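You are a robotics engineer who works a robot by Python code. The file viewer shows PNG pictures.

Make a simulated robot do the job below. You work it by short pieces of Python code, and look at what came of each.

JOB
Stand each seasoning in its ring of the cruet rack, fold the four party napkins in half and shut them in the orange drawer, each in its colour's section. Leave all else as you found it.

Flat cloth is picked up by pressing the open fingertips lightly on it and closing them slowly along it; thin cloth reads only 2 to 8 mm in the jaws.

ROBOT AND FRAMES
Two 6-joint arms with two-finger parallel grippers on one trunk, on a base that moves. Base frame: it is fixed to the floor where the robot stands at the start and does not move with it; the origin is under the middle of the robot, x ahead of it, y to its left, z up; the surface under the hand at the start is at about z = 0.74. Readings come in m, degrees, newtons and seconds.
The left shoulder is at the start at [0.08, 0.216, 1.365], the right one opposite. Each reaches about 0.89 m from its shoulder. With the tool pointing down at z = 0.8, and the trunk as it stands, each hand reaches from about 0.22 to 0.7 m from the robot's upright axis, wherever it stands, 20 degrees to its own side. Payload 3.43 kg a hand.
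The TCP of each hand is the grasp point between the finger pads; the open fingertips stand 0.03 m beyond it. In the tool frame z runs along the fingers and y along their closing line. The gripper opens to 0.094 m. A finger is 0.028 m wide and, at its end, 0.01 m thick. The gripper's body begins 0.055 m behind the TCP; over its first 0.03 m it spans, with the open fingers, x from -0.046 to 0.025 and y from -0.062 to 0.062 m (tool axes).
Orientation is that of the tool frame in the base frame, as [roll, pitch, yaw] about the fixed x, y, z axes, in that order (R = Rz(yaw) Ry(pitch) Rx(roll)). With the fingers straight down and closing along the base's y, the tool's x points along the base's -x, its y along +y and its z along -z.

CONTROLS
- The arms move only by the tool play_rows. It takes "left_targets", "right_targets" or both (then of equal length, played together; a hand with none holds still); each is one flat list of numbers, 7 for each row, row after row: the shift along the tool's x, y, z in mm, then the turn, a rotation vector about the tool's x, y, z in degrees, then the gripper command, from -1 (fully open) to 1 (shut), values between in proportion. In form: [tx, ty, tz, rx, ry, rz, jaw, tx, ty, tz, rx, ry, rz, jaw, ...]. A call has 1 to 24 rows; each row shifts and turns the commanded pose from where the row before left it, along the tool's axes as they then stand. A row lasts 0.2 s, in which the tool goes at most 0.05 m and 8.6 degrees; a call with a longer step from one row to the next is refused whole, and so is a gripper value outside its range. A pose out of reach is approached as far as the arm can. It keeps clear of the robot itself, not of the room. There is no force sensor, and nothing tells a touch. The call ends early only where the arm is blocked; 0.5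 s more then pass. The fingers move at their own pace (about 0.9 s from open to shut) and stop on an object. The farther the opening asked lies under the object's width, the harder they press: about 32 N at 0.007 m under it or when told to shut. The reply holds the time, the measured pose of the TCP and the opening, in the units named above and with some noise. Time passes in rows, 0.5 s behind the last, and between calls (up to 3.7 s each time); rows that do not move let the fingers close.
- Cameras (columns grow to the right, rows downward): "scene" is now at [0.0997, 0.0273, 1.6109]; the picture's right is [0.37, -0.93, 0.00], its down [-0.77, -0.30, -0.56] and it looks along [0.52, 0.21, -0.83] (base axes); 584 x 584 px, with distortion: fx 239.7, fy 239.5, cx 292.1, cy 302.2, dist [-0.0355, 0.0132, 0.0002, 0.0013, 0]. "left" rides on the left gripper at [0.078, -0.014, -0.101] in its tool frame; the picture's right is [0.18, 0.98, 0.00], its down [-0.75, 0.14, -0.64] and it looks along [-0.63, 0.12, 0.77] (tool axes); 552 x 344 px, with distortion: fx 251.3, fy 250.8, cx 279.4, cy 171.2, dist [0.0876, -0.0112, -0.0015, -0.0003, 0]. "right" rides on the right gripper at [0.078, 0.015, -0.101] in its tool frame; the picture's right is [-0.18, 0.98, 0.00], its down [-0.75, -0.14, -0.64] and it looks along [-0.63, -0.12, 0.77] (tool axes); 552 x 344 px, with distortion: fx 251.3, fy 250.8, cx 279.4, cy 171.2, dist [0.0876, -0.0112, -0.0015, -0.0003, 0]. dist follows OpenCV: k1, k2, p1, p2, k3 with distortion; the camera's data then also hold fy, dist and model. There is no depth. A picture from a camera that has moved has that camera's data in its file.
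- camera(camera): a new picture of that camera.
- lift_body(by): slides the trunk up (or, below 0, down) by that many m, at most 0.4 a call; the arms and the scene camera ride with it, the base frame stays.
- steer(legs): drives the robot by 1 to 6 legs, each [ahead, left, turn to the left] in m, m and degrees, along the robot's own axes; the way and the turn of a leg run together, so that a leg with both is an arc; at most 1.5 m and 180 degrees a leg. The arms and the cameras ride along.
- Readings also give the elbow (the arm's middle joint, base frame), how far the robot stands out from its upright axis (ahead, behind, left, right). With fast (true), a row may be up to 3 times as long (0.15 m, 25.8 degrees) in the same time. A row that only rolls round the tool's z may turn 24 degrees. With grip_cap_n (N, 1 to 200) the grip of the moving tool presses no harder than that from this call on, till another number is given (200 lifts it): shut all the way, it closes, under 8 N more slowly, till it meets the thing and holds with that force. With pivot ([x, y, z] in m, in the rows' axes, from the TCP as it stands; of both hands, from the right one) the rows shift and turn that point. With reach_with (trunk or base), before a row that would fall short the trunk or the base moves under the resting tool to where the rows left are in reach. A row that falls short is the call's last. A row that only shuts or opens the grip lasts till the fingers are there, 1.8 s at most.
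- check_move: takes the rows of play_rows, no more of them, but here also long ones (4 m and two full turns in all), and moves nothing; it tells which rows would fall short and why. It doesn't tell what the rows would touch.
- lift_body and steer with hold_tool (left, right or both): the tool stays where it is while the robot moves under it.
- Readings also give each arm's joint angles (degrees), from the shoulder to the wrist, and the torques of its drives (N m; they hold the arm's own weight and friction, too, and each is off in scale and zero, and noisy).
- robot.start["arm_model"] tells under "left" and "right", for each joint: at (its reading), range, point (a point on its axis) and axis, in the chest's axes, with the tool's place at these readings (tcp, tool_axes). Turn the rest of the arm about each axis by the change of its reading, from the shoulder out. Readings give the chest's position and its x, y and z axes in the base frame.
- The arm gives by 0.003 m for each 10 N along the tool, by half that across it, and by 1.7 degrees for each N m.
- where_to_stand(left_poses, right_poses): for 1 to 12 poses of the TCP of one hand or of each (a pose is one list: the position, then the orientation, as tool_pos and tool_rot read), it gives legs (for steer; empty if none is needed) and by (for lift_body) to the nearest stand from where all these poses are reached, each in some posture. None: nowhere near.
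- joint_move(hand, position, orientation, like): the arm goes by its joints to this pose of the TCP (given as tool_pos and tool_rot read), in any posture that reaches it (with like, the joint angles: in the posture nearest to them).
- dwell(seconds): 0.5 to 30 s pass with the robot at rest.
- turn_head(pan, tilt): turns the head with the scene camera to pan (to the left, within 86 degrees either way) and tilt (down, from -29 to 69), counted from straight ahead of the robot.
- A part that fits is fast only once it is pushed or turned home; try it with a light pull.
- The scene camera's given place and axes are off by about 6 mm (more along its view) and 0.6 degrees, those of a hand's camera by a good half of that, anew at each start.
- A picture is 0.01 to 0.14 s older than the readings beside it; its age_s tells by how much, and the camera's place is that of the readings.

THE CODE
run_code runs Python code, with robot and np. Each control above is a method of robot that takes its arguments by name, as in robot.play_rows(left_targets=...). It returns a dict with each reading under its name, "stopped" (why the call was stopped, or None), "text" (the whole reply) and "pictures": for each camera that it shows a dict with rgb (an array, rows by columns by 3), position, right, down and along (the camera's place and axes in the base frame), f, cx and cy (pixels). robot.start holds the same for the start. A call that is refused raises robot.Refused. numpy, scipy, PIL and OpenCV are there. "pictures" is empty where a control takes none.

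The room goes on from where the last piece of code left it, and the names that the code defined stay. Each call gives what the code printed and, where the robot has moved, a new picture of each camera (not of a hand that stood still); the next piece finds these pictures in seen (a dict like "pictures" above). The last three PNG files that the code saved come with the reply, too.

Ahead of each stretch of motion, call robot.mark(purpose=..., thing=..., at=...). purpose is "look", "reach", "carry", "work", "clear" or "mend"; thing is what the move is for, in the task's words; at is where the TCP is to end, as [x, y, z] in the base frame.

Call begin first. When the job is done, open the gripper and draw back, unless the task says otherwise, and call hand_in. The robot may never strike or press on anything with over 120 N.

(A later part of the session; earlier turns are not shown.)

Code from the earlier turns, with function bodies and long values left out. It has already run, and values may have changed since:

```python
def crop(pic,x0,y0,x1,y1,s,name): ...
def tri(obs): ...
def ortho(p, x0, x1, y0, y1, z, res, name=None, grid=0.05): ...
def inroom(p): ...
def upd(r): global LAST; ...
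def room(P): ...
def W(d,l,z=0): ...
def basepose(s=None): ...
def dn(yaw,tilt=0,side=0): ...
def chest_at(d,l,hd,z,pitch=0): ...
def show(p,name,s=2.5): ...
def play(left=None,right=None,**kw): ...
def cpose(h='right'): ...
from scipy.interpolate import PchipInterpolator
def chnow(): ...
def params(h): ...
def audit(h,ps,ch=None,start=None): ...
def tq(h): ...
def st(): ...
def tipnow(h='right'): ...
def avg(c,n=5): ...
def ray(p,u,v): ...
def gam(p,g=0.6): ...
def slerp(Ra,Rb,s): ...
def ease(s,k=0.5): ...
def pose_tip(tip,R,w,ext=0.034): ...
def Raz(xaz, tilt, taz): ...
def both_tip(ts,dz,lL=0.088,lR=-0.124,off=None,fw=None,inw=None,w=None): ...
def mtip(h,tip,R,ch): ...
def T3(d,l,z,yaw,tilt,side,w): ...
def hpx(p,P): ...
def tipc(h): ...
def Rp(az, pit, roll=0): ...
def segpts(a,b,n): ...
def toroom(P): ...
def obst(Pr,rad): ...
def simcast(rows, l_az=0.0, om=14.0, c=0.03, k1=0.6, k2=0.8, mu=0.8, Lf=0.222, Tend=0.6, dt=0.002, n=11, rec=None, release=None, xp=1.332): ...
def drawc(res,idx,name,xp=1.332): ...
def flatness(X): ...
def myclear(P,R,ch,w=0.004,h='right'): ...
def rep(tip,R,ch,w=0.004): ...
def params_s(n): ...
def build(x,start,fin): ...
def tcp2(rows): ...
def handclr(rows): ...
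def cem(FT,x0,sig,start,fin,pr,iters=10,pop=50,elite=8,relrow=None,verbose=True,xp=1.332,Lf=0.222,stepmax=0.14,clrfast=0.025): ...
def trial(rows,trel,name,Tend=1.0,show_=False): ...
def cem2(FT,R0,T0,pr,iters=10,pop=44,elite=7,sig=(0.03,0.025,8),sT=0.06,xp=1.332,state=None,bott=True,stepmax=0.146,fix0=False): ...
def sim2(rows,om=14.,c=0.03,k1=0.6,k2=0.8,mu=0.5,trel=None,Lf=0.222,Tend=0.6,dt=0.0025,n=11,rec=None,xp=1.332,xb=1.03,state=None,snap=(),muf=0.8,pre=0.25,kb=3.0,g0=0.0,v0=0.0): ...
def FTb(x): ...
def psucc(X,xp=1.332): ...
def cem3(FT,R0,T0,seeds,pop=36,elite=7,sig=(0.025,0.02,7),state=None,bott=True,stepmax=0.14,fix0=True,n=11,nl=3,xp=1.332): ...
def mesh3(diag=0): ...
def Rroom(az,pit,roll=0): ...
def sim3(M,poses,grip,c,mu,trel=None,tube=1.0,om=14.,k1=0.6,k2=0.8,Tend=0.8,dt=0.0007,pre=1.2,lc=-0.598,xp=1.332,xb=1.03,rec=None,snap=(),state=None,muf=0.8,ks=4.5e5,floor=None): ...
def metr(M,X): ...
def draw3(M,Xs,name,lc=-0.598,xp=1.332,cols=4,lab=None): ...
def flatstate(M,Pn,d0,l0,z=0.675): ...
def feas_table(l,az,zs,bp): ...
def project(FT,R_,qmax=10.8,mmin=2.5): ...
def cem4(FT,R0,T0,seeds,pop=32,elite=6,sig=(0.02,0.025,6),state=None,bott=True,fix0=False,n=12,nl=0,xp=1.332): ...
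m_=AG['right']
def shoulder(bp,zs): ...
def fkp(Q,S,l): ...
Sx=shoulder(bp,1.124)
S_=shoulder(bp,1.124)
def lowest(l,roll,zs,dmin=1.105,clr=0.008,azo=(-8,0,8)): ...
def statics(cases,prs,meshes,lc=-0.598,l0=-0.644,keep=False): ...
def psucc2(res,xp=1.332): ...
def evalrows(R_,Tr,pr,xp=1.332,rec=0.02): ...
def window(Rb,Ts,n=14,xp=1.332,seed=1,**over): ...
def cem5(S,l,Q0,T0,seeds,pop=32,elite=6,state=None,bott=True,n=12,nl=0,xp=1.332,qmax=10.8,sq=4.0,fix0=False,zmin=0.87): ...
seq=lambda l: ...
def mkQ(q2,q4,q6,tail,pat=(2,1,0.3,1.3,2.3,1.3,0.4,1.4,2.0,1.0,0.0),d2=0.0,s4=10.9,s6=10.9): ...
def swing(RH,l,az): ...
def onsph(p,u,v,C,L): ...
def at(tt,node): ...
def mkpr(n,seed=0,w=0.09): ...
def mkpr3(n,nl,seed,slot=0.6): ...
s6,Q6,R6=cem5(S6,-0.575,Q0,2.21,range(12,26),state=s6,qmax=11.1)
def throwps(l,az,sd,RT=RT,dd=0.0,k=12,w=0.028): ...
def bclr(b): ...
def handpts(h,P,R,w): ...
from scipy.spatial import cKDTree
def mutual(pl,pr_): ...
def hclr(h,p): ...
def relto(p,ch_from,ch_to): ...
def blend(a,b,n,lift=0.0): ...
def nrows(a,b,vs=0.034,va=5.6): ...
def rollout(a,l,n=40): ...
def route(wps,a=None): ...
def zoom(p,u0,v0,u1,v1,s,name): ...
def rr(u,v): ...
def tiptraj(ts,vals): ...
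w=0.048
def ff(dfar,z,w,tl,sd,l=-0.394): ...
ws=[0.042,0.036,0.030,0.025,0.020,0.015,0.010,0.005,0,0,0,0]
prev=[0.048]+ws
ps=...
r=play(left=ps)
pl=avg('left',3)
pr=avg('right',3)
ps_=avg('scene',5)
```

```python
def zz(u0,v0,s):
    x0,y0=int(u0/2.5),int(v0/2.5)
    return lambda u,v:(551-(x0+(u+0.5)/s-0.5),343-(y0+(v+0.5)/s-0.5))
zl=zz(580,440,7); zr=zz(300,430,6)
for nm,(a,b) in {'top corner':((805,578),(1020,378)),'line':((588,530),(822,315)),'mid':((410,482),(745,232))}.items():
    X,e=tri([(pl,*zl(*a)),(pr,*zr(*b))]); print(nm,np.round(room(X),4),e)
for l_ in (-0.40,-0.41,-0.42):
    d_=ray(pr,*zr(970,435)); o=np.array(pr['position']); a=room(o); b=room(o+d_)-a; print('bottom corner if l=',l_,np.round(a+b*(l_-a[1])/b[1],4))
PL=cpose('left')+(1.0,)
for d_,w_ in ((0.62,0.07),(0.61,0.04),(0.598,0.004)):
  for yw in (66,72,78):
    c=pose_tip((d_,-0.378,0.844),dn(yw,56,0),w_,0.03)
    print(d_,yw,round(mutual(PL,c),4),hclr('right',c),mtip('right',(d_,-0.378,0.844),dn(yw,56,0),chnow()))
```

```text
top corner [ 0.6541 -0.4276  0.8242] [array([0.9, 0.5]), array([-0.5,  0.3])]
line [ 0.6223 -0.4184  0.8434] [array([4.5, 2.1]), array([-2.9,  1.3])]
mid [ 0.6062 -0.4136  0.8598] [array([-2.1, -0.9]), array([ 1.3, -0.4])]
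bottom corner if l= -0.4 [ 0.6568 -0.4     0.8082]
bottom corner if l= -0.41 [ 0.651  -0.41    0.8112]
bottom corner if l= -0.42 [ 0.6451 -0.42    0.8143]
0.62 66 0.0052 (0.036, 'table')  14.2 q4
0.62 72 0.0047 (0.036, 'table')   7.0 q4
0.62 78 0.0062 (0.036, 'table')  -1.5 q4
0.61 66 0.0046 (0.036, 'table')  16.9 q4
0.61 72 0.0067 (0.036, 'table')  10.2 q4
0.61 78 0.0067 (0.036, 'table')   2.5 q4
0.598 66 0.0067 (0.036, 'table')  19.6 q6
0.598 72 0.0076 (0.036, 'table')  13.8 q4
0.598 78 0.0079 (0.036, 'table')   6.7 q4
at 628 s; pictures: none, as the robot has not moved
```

```python
edgeT=np.array([(0.593,-0.402,0.888),(0.606,-0.414,0.860),(0.626,-0.421,0.842),(0.654,-0.428,0.824)])
edgeB=np.array([(0.592,-0.403,0.888),(0.603,-0.413,0.858),(0.620,-0.415,0.837),(0.648,-0.416,0.812)])
cl=[]
for E in (edgeT,edgeB):
    f=PchipInterpolator([0,1,2,3],E,axis=0)
    for t_ in np.linspace(0,3,30):
        for s_ in np.linspace(0,0.06,20): cl.append(f(t_)+s_*np.array([-0.2,0.94,-0.27]))
cl=np.array(cl); ct=cKDTree(cl)
app=tiptraj([0,3,6,9],[(0.575,-0.535,0.872,66,52,0,0.05),(0.598,-0.478,0.862,69,54,0,0.076),(0.613,-0.420,0.849,72,56,0,0.076),(0.620,-0.381,0.8445,72,57,0,0.076)])
audit('right',app)
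for p in app:
    hp_=toroom(handpts('right',p[0],p[1],(1-p[2])/2*0.0942))
    print(round(mutual(PL,p),4),round(ct.query(hp_)[0].min(),4),hclr('right',p))
```

```text
right 9 rows; step 0.021 m 1.4 deg; margin (1.5, 'q4', 4) end q [  11.   31.    0.   54.   56.  -96. -101.]
0.0972 0.0952 (0.068, 'table')
0.0778 0.0756 (0.064, 'table')
0.0596 0.0568 (0.059, 'table')
0.0423 0.0383 (0.053, 'table')
0.0298 0.0242 (0.046, 'table')
0.0227 0.0156 (0.041, 'table')
0.0165 0.0079 (0.038, 'table')
0.0112 0.0054 (0.035, 'table')
0.0079 0.0015 (0.034, 'table')
at 628 s; pictures: none, as the robot has not moved
```

```python
app=tiptraj([0,3,6,9],[(0.575,-0.535,0.872,66,52,0,0.05),(0.597,-0.478,0.863,67,53,0,0.076),(0.612,-0.421,0.850,70,55.5,0,0.076),(0.620,-0.382,0.8455,71,57,0,0.076)])
audit('right',app)
robot.mark(purpose='reach',thing='pink napkin',at=[float(x) for x in app[-1][0]])
r=play(right=app); print(r['bad'],st(),tipnow('right'))
pl=avg('left',3); pr=avg('right',3); ps_=avg('scene',5)
show(gam(pl,0.8),'l.png'); show(gam(pr,0.7),'r.png'); crop(ps_,230,220,350,340,8,'s.png')
```

```text
right 9 rows; step 0.021 m 1.6 deg; margin (4.7, 'q4', 0) end q [  12.   30.    0.   55.   56.  -96. -100.]
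False l z 0.9079 w 0.0024 tq [18.52  7.33  0.61] | r z 0.8618 w 0.0756 tq [18.75  5.68 -0.05] [ 0.6193 -0.3814  0.8455]
at 631 s; pictures: scene, right, l.png, r.png, s.png
```

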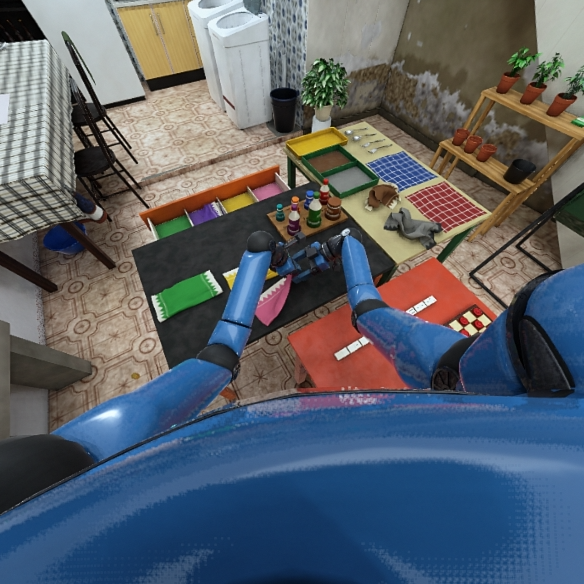

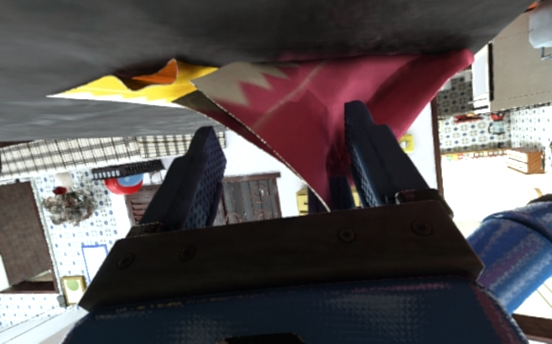

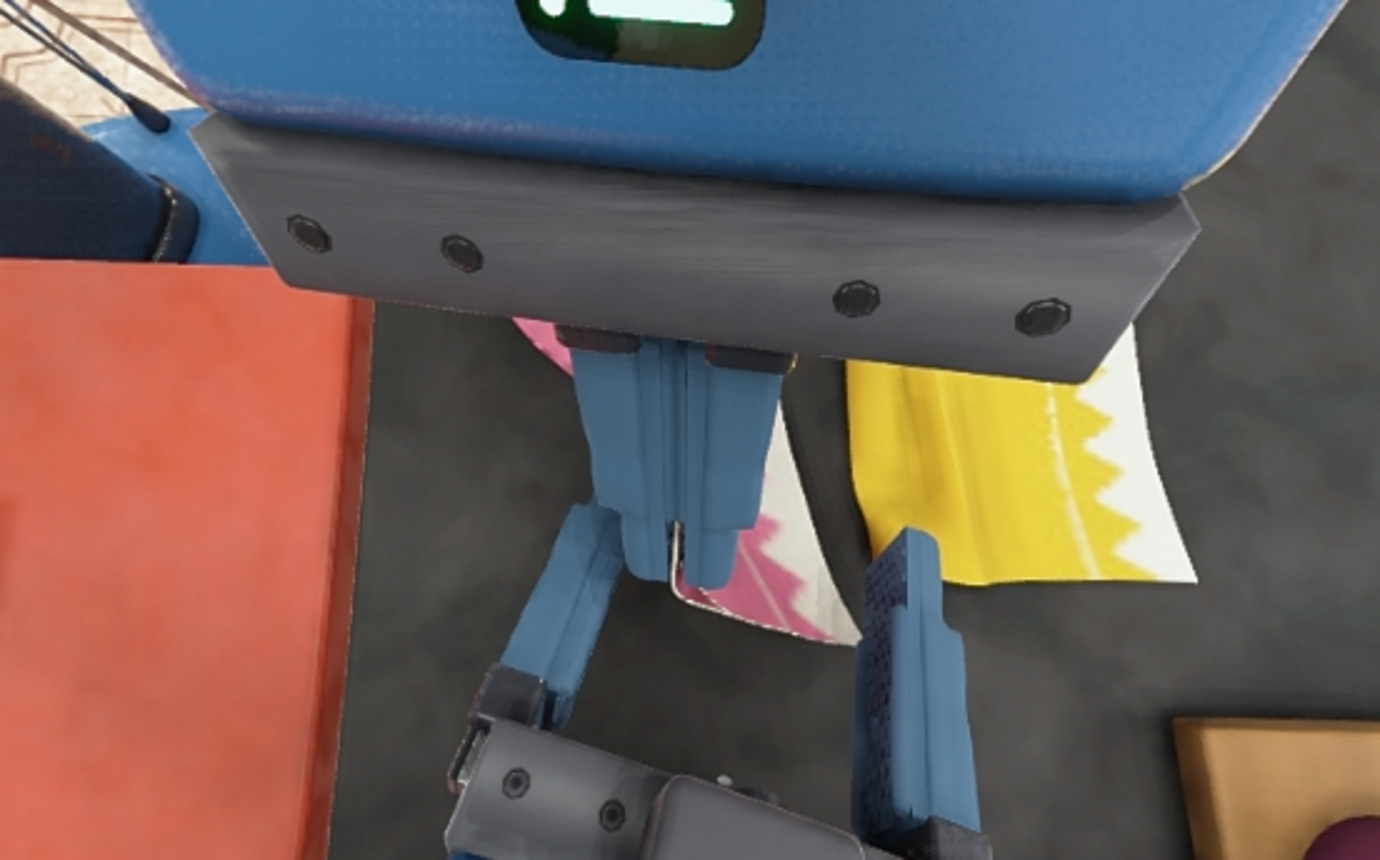

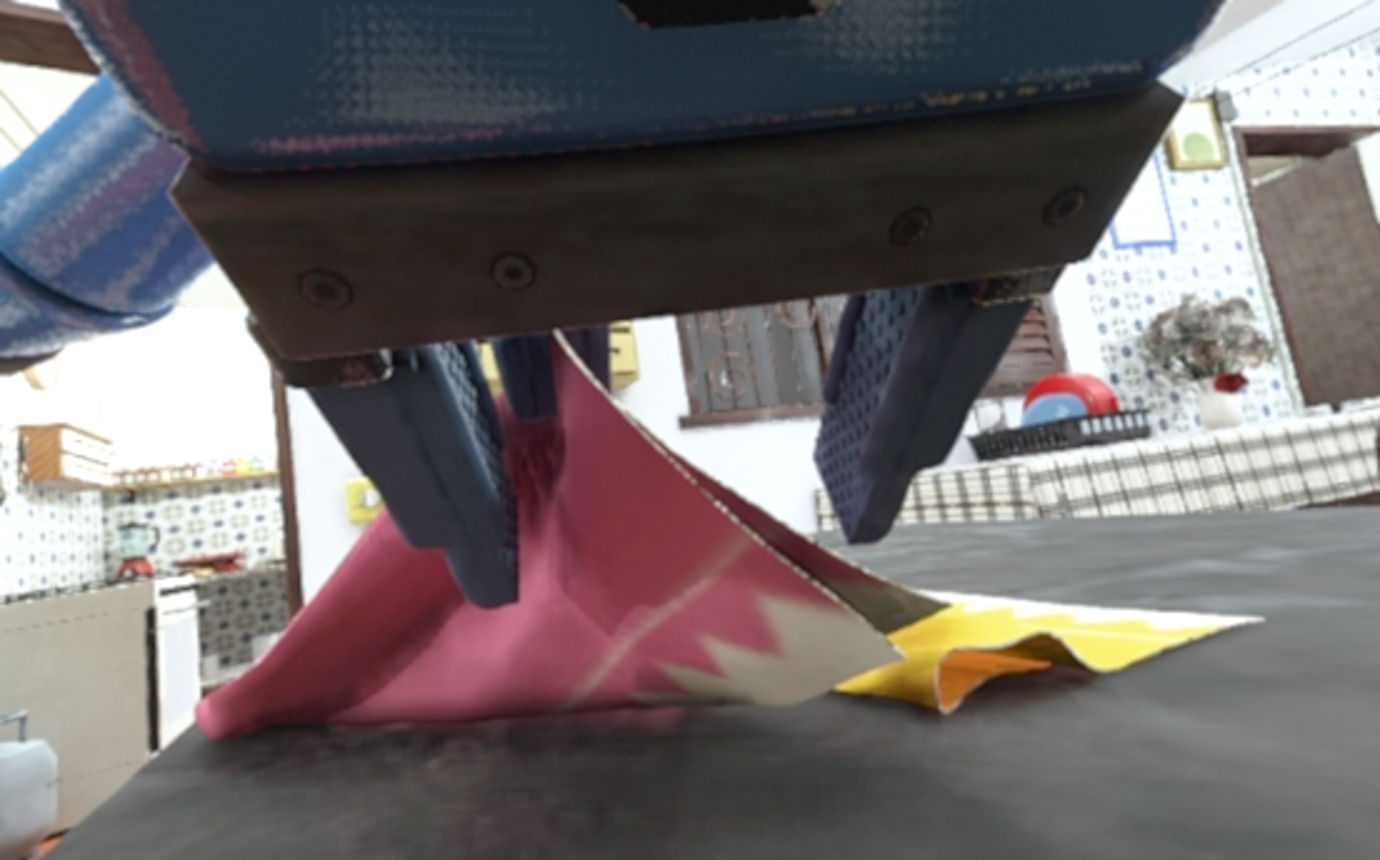

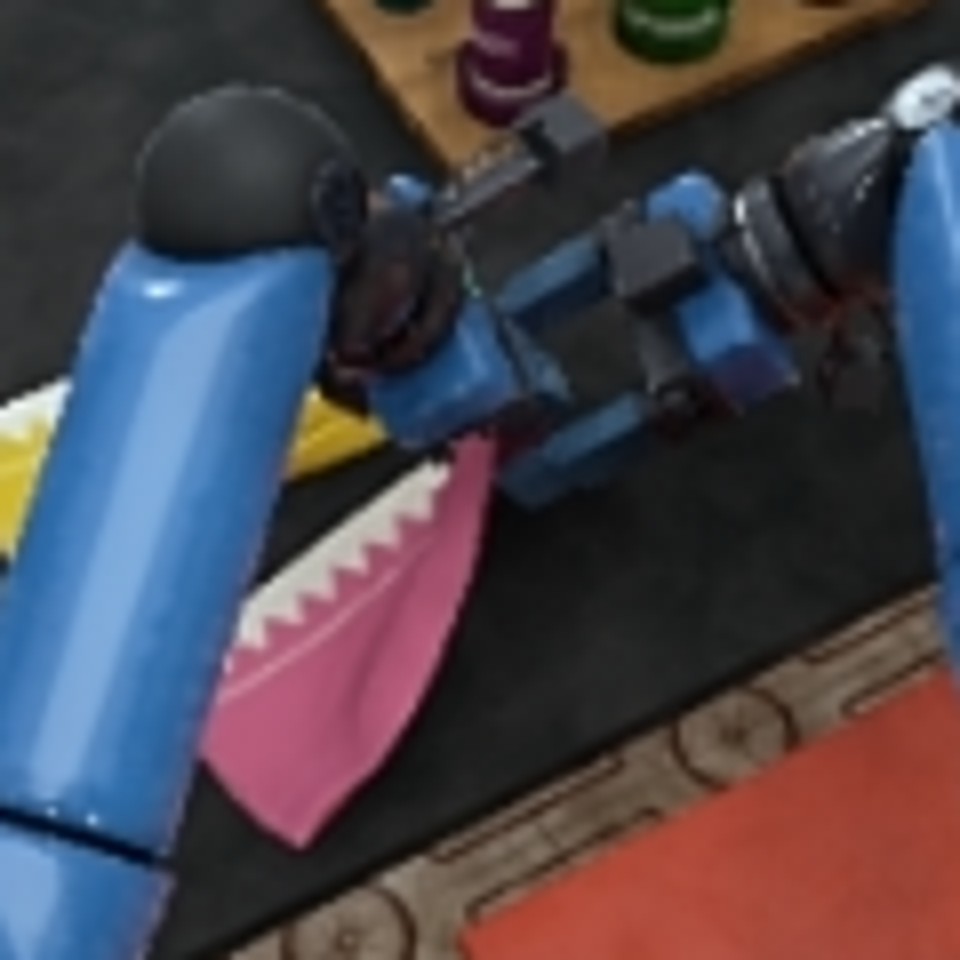

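```python
ps=[pose_tip((d_,-0.382,0.8455),dn(yw,57,0),w_,0.03) for d_,yw,w_ in [(0.619,71.5,0.06),(0.616,72,0.045),(0.612,73,0.03),(0.608,74,0.016),(0.605,74.5,0.006),(0.603,75,0),(0.603,75,0),(0.603,75,0),(0.603,75,0),(0.603,75,0)]]
audit('right',ps); print([round(mutual(PL,p),4) for p in ps])
r=play(right=ps); print(r['bad'],st(),tipnow('right'))
pl=avg('left',3); pr=avg('right',3)
show(gam(pl,0.8),'l.png'); show(gam(pr,0.7),'r.png')
```

```text
right 10 rows; step 0.004 m 1.0 deg; margin (6.3, 'q4', 0) end q [  12.   30.    0.   55.   55. -100. -102.]
[np.float64(0.0058), np.float64(0.0058), np.float64(0.0068), np.float64(0.008), np.float64(0.0087), np.float64(0.0091), np.float64(0.0091), np.float64(0.0091), np.float64(0.0091), np.float64(0.0091)]
False l z 0.9079 w 0.0024 tq [18.45  7.53  0.54] | r z 0.8612 w 0.0329 tq [18.7   6.03 -0.07] [ 0.6015 -0.3815  0.8449]
at 634 s; pictures: scene, right, l.png, r.png
```

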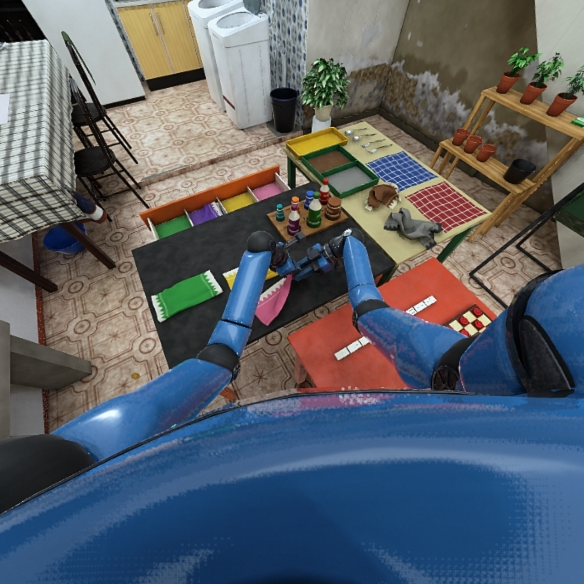

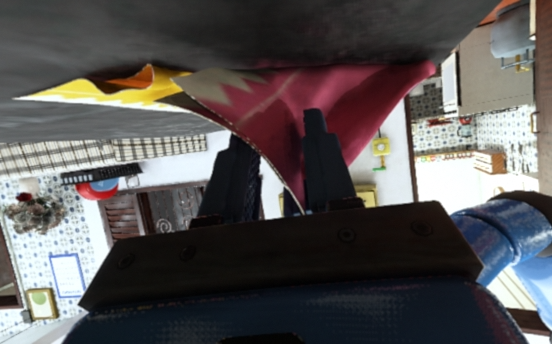

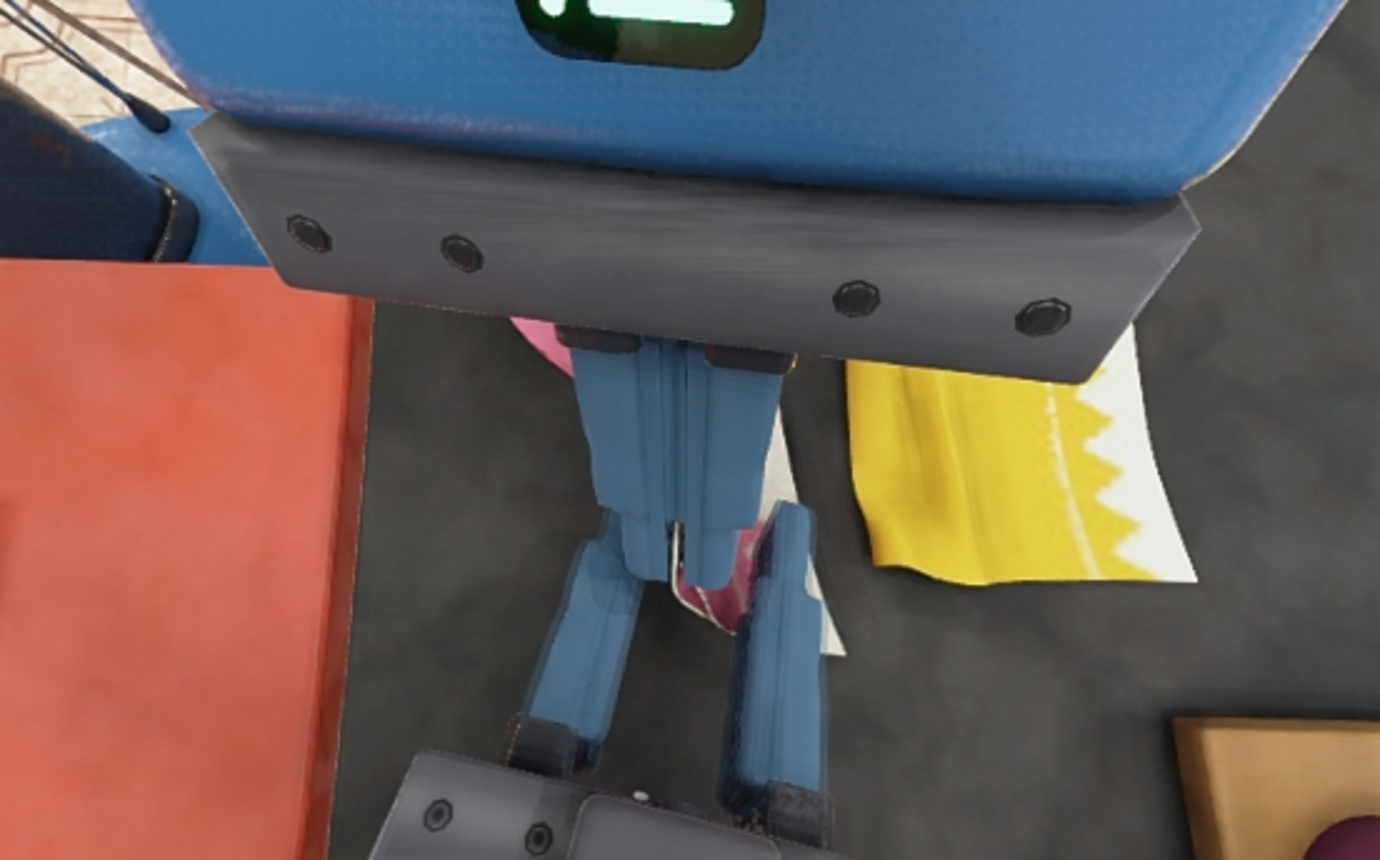

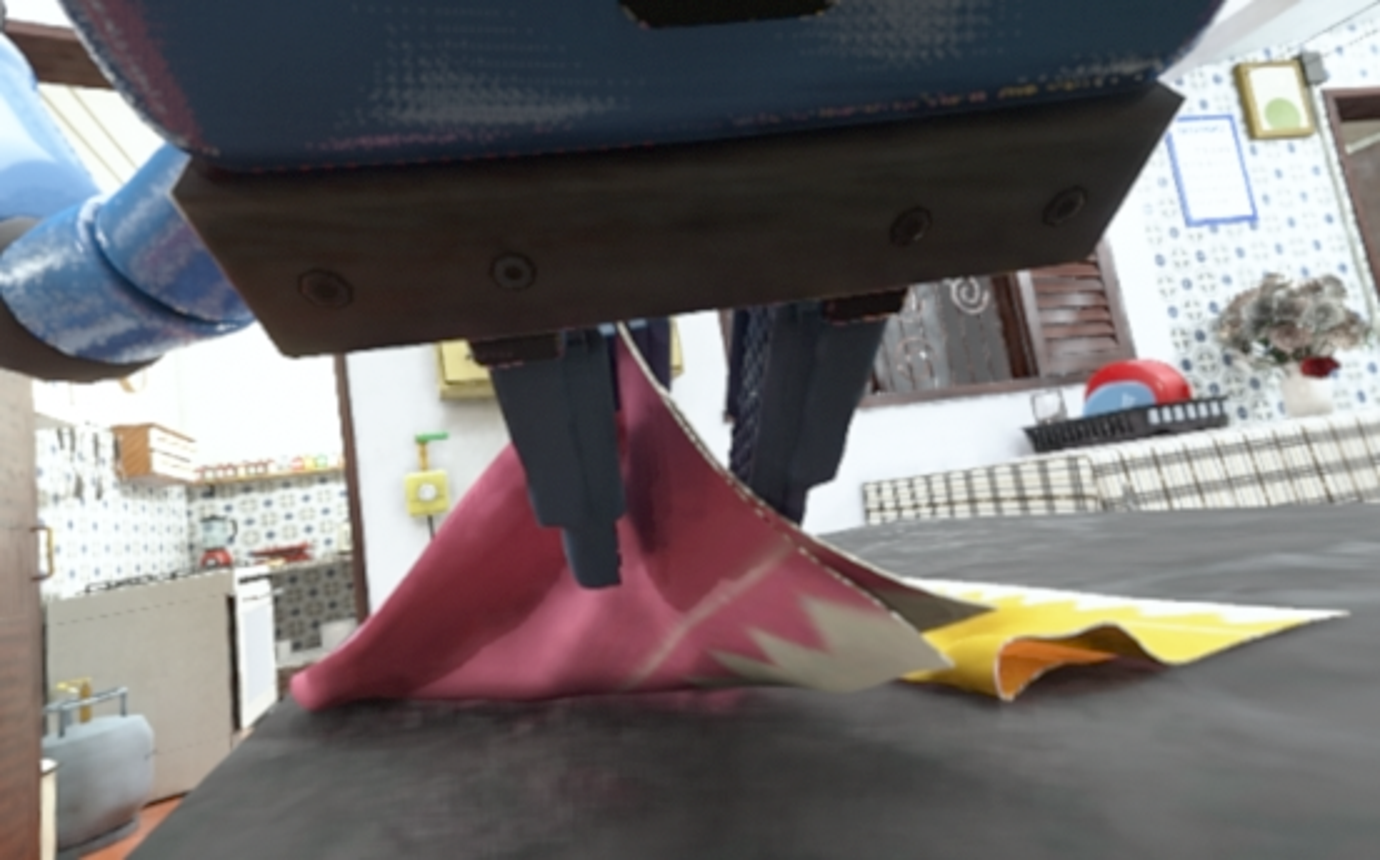

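```python
r=robot.dwell(seconds=2.0); upd(r); print(st())
pl=avg('left',3); pr=avg('right',3)
zoom(gam(pl,0.8),520,400,900,800,5,'l.png'); show(gam(pr,0.7),'r.png')
```

```text
l z 0.9087 w 0.0024 tq [17.15  6.88 -0.27] | r z 0.8620 w 0.0070 tq [20.4   6.25  0.85]
at 638 s; pictures: scene, right, l.png, r.png
```

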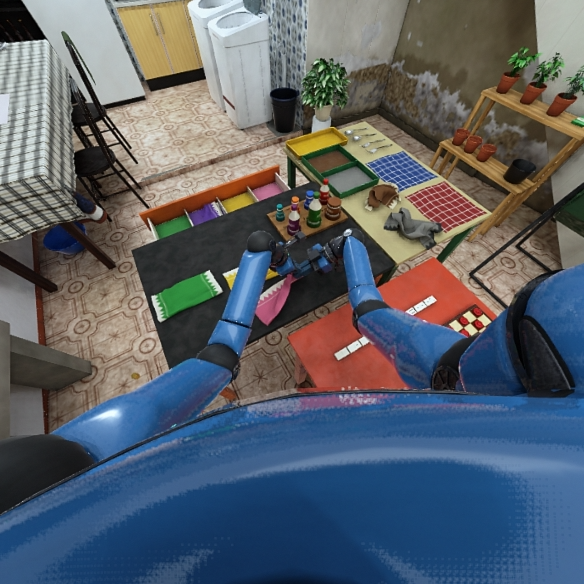

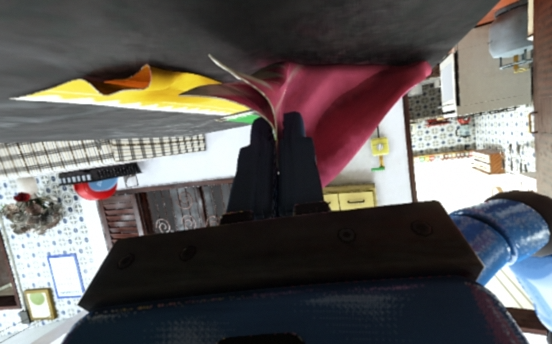

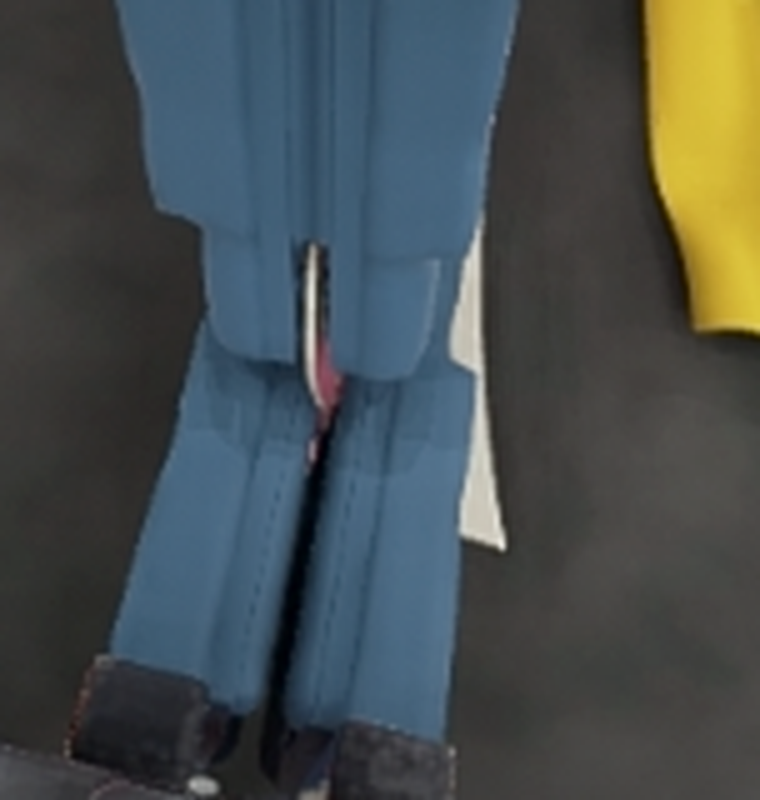

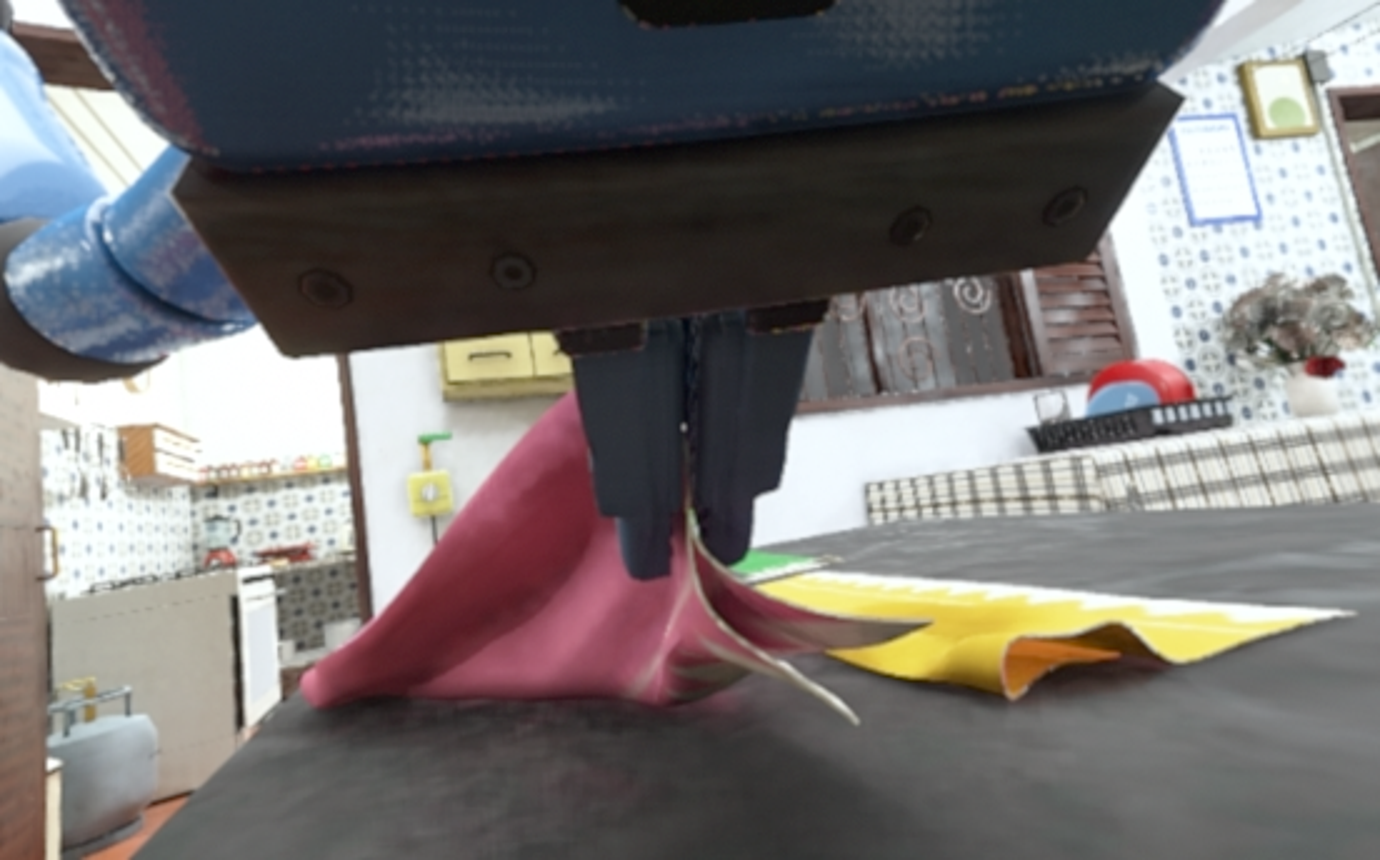

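```python
PR=cpose('right')+(1.0,)
ps=[pose_tip((0.592,-0.390,0.882),dn(80,-30,-8),0.022,0.03)]*3
ps+=tiptraj([0,3,6,10],[(0.592,-0.390,0.882,80,-30,-8,0.022),(0.588,-0.374,0.912,80,-30,-8,0.022),(0.578,-0.315,0.965,78,-26,-8,0.022),(0.56,-0.17,1.04,72,-18,-8,0.022)])
audit('left',ps); print([round(mutual(p,PR),3) for p in ps])
robot.mark(purpose='clear',thing='pink napkin',at=[float(x) for x in ps[-1][0]])
r=play(left=ps); print(r['bad'],st())
pl=avg('left',3); pr=avg('right',3); sc_=avg('scene',4)
show(gam(pl,0.8),'l.png'); show(gam(pr,0.7),'r.png'); crop(sc_,230,220,350,340,8,'s.png')
```

```text
left 13 rows; step 0.047 m 2.8 deg; margin (-18.3, 'q6', 12) end q [ -13.   23.    0.  125.   22. -133.  118.]
[np.float64(0.009), np.float64(0.009), np.float64(0.009), np.float64(0.016), np.float64(0.028), np.float64(0.039), np.float64(0.046), np.float64(0.059), np.float64(0.083), np.float64(0.113), np.float64(0.15), np.float64(0.192), np.float64(0.239)]
NOTE ['left hand out of reach, approached as far as the arm can: row 11 (row 11: joint 5 at its end (1 is at the shoulder); short by 0.014 m and 1.0 degrees)']
STOPPED None
True l z 1.0218 w 0.0219 tq [16.14  5.77  0.35] | r z 0.8612 w 0.0063 tq [18.16  5.85 -0.15]
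at 641 s; pictures: scene, left, l.png, r.png, s.png
```

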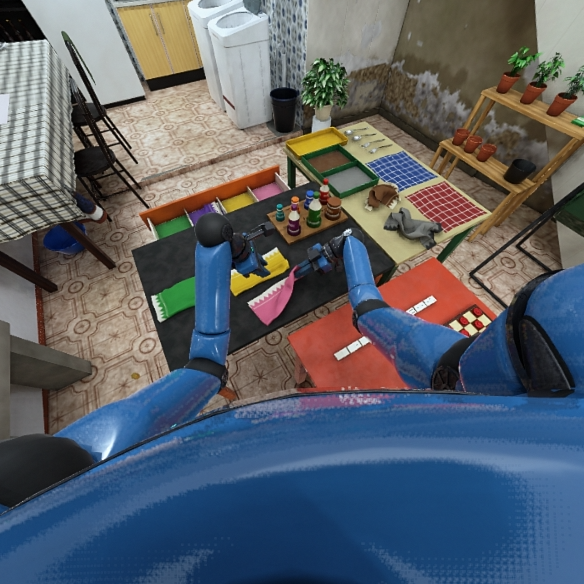

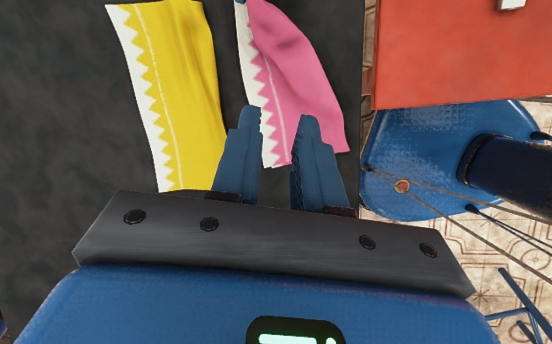

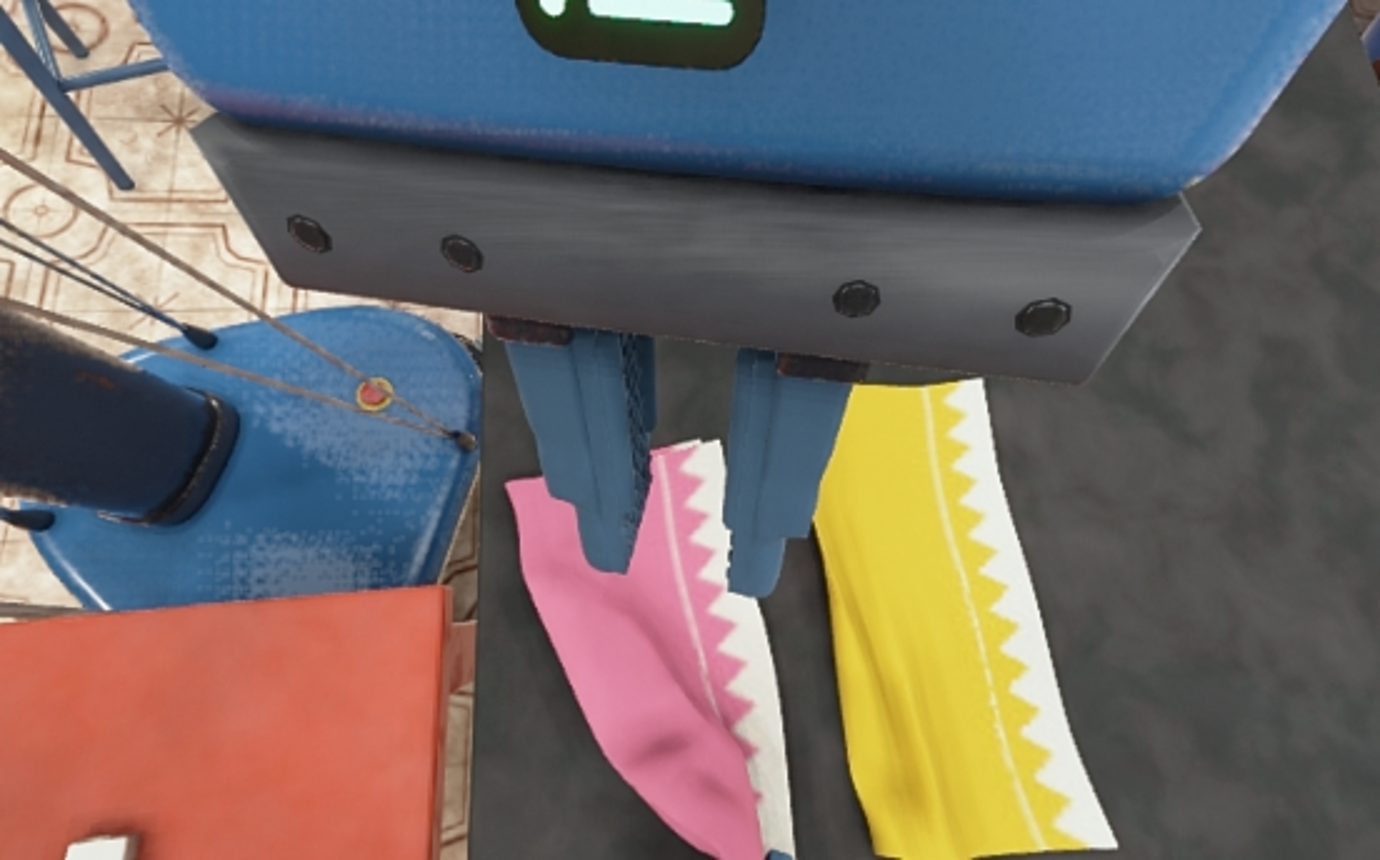

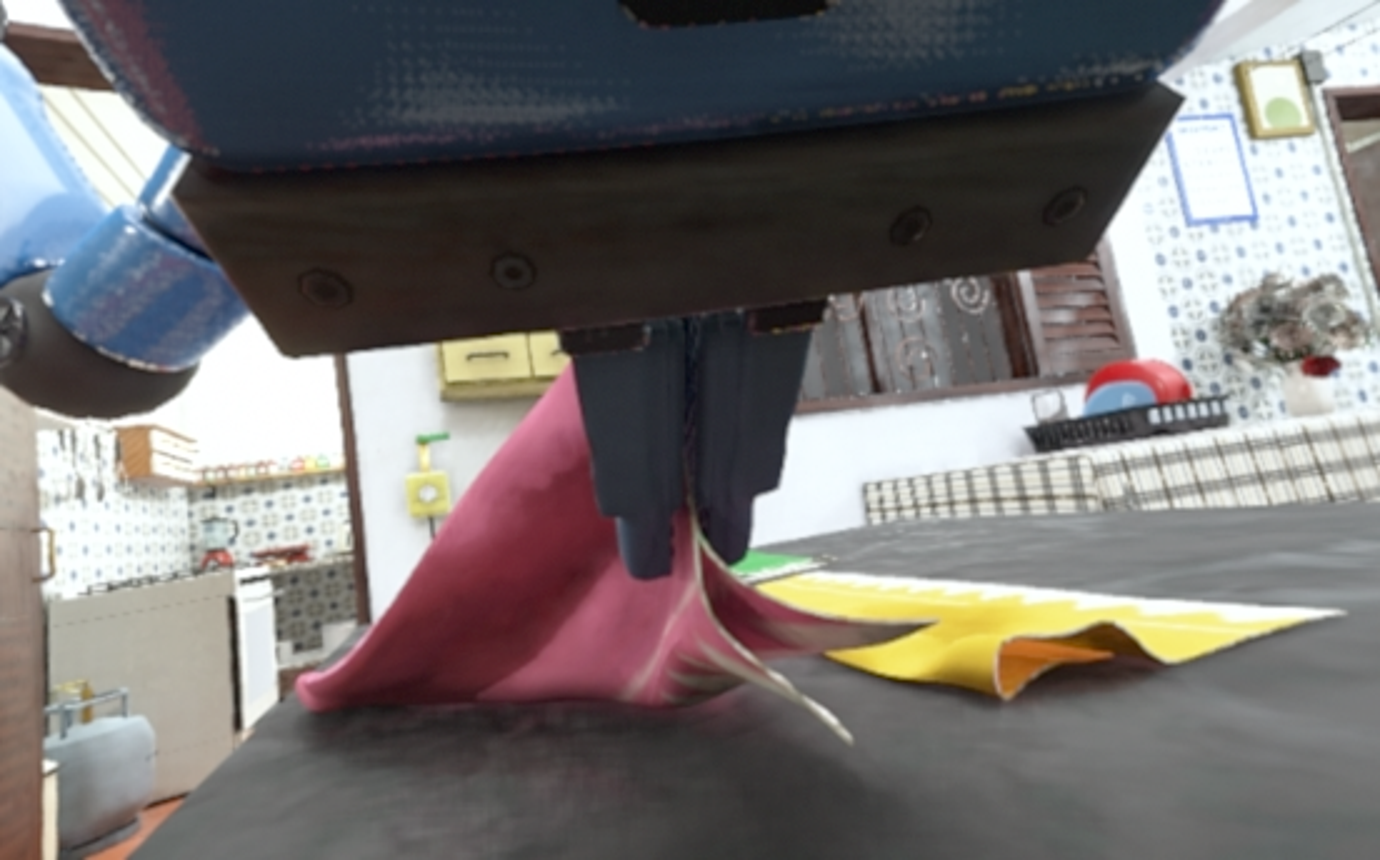

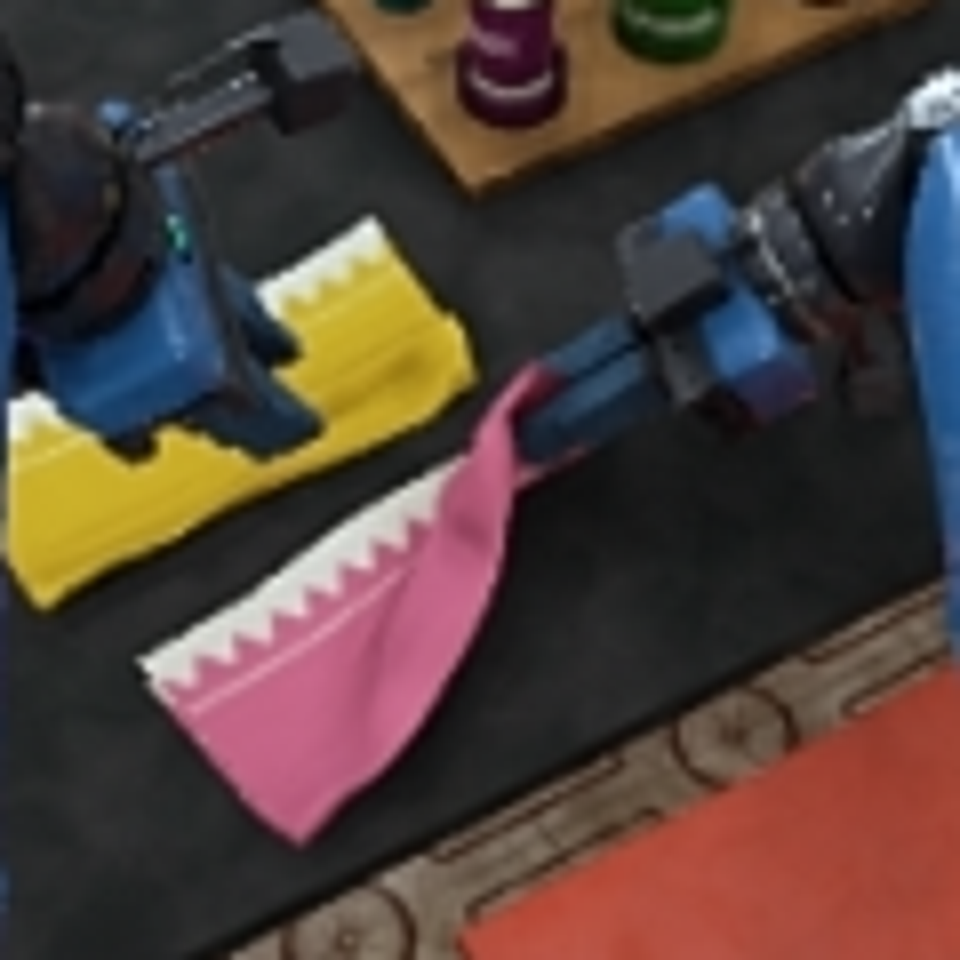

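```python
print(tipnow('left'),params('left'))
B=(0.1925,-0.023,38.1)
def audsw(l,az,sd,zs,dd=0.0,RT=RT,verbose=False,b=None):
    ch=chest_at(*(b or B),zs); sw=throwps(l,az,sd,RT,dd=dd,k=0)
    qs=[];ms=[];ar=[];ha=[]
    for P,R,j in sw:
        c=myclear(P,R,ch,0.028); qs.append(c[5]); ms.append(c[0]); ar.append((c[1],c[2])); ha.append((c[3],c[4]))
    qs=np.array(qs); dq=np.abs(np.diff(qs,axis=0))
    print('l %.3f az %d sd %d zs %.3f dd %.3f: margin %.1f@%d maxstep %.1f (row %d q%d) arm %.3f %s hand %.3f %s@%d'%(l,az,sd,zs,dd,min(ms),np.argmin(ms),dq.max(),np.unravel_index(dq.argmax(),dq.shape)[0]+1,np.unravel_index(dq.argmax(),dq.shape)[1]+1,*min(ar),*min(ha),int(np.argmin([h[0] for h in ha]))))
    if verbose: print(np.round(qs,1)); print(np.round(dq.max(1),1)); print(np.round(ms,1))
    return qs
print(chnow()[0], chest_at(*basepose(),1.335)[0])
audsw(-0.26,-38,-8,1.124,verbose=True)
for zs in (1.06,1.09,1.124):
  for l in (-0.575,-0.59):
    for az,sd in ((-32,-31),(-35,-15),(-35,-5)):
        audsw(l,az,sd,zs)
```

```text
[ 0.5718 -0.2633  0.9946] [  0.5708      -0.2508       1.0218      76.37029996 -23.45810041
  -8.26689543]
[ 0.1166 -0.0252  1.3343] [ 0.11613198 -0.02582601  1.335     ]
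l -0.260 az -38 sd -8 zs 1.124 dd 0.000: margin 10.2@8 maxstep 11.0 (row 10 q4) arm 0.056 table hand 0.117 table@13
[[  35.8   55.6    0.   102.1  -34.4 -104.1  -75.3]
 [  36.4   58.9    0.    93.6  -33.6  -98.7  -72.6]
 [  37.    60.3    0.    84.5  -33.1  -91.3  -68.7]
 [  36.    61.1    0.    91.7  -35.1  -95.5  -72.8]
 [  35.1   60.9    0.   101.3  -36.8 -103.6  -78.1]
 [  35.1   63.1    0.    96.9  -37.2  -98.7  -76.9]
 [  36.4   59.7    0.    86.9  -35.1  -89.1  -69.4]
 [  35.4   59.8    0.    95.9  -36.5  -95.7  -74.4]
 [  34.9   58.3    0.   104.7  -37.  -104.8  -78.5]
 [  34.9   61.8    0.    97.4  -38.   -95.4  -76.4]
 [  36.6   54.4    0.    86.5  -34.6  -85.3  -66.3]
 [  36.6   55.     0.    83.8  -35.6  -81.8  -65. ]
 [  37.8   47.4    0.    83.3  -30.2  -84.3  -61.8]
 [  38.3   46.4    0.    83.4  -28.   -86.9  -61.9]
 [  38.6   52.5    0.    83.9  -27.   -94.4  -65.1]
 [  38.6   58.2    0.    83.9  -27.3  -99.5  -67.7]]
[ 8.5  9.1  7.2  9.6  4.9 10.   9.1  9.1  9.4 11.   3.5  7.6  2.6  7.5
  5.7]
[10.9 16.3 23.7 19.5 11.4 16.3 25.9 19.3 10.2 19.6 29.7 33.2 30.7 28.1
 20.6 15.5]
l -0.575 az -32 sd -31 zs 1.060 dd 0.000: margin 4.4@15 maxstep 15.8 (row 10 q4) arm 0.077 purple hand 0.082 teal@13
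l -0.575 az -35 sd -15 zs 1.060 dd 0.000: margin 1.5@15 maxstep 13.2 (row 10 q4) arm 0.079 purple hand 0.084 teal@13
l -0.575 az -35 sd -5 zs 1.060 dd 0.000: margin -0.1@15 maxstep 11.9 (row 2 q4) arm 0.077 purple hand 0.084 orange@13
l -0.590 az -32 sd -31 zs 1.060 dd 0.000: margin 0.5@15 maxstep 16.7 (row 10 q4) arm 0.071 purple hand 0.079 orange@13
l -0.590 az -35 sd -15 zs 1.060 dd 0.000: margin -2.8@15 maxstep 13.9 (row 10 q4) arm 0.073 purple hand 0.080 orange@13
l -0.590 az -35 sd -5 zs 1.060 dd 0.000: margin -4.6@15 maxstep 12.7 (row 2 q4) arm 0.072 purple hand 0.079 orange@13
l -0.575 az -32 sd -31 zs 1.090 dd 0.000: margin 7.0@15 maxstep 17.1 (row 10 q4) arm 0.082 purple hand 0.082 teal@13
l -0.575 az -35 sd -15 zs 1.090 dd 0.000: margin 4.2@15 maxstep 14.6 (row 10 q4) arm 0.084 purple hand 0.084 teal@13
l -0.575 az -35 sd -5 zs 1.090 dd 0.000: margin 2.8@15 maxstep 13.1 (row 10 q4) arm 0.082 purple hand 0.084 orange@13
l -0.590 az -32 sd -31 zs 1.090 dd 0.000: margin 3.3@15 maxstep 18.0 (row 10 q4) arm 0.076 purple hand 0.079 orange@13
l -0.590 az -35 sd -15 zs 1.090 dd 0.000: margin 0.3@15 maxstep 15.4 (row 10 q4) arm 0.078 purple hand 0.080 orange@13
l -0.590 az -35 sd -5 zs 1.090 dd 0.000: margin -1.4@15 maxstep 13.7 (row 10 q4) arm 0.077 purple hand 0.079 orange@13
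l -0.575 az -32 sd -31 zs 1.124 dd 0.000: margin 8.1@13 maxstep 18.7 (row 10 q4) arm 0.087 purple hand 0.082 teal@13
l -0.575 az -35 sd -15 zs 1.124 dd 0.000: margin 6.0@13 maxstep 16.3 (row 10 q4) arm 0.089 purple hand 0.084 teal@13
l -0.575 az -35 sd -5 zs 1.124 dd 0.000: margin 4.9@14 maxstep 14.8 (row 10 q4) arm 0.088 purple hand 0.084 orange@13
l -0.590 az -32 sd -31 zs 1.124 dd 0.000: margin 4.5@13 maxstep 19.6 (row 10 q4) arm 0.082 purple hand 0.079 orange@13
l -0.590 az -35 sd -15 zs 1.124 dd 0.000: margin 2.2@13 maxstep 17.0 (row 10 q4) arm 0.085 purple hand 0.080 orange@13
l -0.590 az -35 sd -5 zs 1.124 dd 0.000: margin 1.0@14 maxstep 15.4 (row 10 q4) arm 0.084 purple hand 0.079 orange@13
at 641 s; pictures: none, as the robot has not moved
```

```python
print(m_,Sx,S_); print(np.round(Q6,1)); print(np.round(fkp(Q6,Sx,-0.575)[0],3)); print(s6)
```

```text
{'S': array([ 7.980e-02, -2.157e-01,  2.000e-04]), 'L1': np.float64(0.3643561032835871), 'L2': np.float64(0.31972247340467014), 'L3': np.float64(0.20500000000000002), 'o1': np.float64(5.838463371292141), 'o2': np.float64(-6.626226931312573), 'of': np.float64(0.006064585349278673), 'rng': array([[-107. ,  107. ],
       [ -11.5,  124. ],
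       [   0. ,    0. ],
       [  48.3,  147. ],
       [-164. ,  164. ],
       [-115. ,  115. ],
       [-172. ,  172. ]]), 'sg': -1} [ 0.3859 -0.1407  1.1242] [ 0.3859 -0.1407  1.1242]
[[ 72.9  71.8 -87.4]
 [ 77.6  61.4 -80.5]
 [ 79.9  50.9 -70.8]
 [ 80.1  58.9 -76.2]
 [ 78.5  70.  -86.4]
 [ 80.4  65.9 -80.6]
 [ 78.6  54.8 -69.5]
 [ 77.8  65.1 -77.7]
 [ 75.2  74.7 -88.7]
 [ 78.4  68.3 -77.6]
 [ 72.7  57.2 -66.5]
 [ 74.   53.7 -62.6]
 [ 68.1  52.  -67.2]
 [ 65.7  51.4 -68.6]]
[[ 1.02   1.165 32.628]
 [ 1.056  1.176 31.453]
 [ 1.095  1.16  29.986]
 [ 1.068  1.207 27.156]
 [ 1.019  1.229 27.929]
 [ 1.039  1.248 24.251]
 [ 1.093  1.177 26.044]
 [ 1.053  1.216 24.826]
 [ 1.006  1.211 28.725]
 [ 1.043  1.248 20.926]
 [ 1.099  1.123 26.545]
 [ 1.111  1.126 24.899]
 [ 1.094  1.009 37.08 ]
 [ 1.083  0.965 41.449]]
(array([ 72.915639  ,  71.84785323, -87.39792683,   4.72853879,
       -10.40224613,   6.84874851,   2.26612716, -10.51639822,
         9.71763655,   0.23146423,   8.00001363,  -5.40106244,
        -1.68455601,  12.42738917, -10.18879287,   1.9428268 ,
        -4.09426716,   5.82912591,  -1.79272313, -11.59351905,
        12.52846898,  -0.79136814,  10.25853382,  -8.24925899,
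        -2.56738657,   9.61368256, -10.94569959,   3.10731992,
        -6.40398089,  11.09606811,  -5.61892733, -12.65201864,
        12.25927324,   1.28492243,  -3.49945871,   3.8607399 ,
        -5.90770855,  -1.70000234,  -4.5738944 ,  -2.40741764,
        -0.57765351,  -1.38340908]), array([0.76455624, 1.39172436, 0.61578416, 1.00935802, 0.48175881,
       0.59081835, 0.34448047, 0.45172539, 0.50612771, 0.29526795,
       0.57156375, 0.58598654, 0.29761919, 0.30480366, 0.39019744,
       0.78970871, 1.17495548, 0.33785772, 0.4799189 , 0.50882131,
       0.33706213, 0.45917369, 1.03386128, 0.81623152, 0.53446568,
       0.36535051, 0.39928614, 0.50670275, 0.50538305, 0.42865527,
       0.30779219, 0.27808345, 0.43722148, 0.40336479, 0.71364975,
       0.66152602, 0.50005141, 0.61165051, 0.91817495, 1.25121949,
       0.69542073, 0.75240474]))
at 641 s; pictures: none, as the robot has not moved
```

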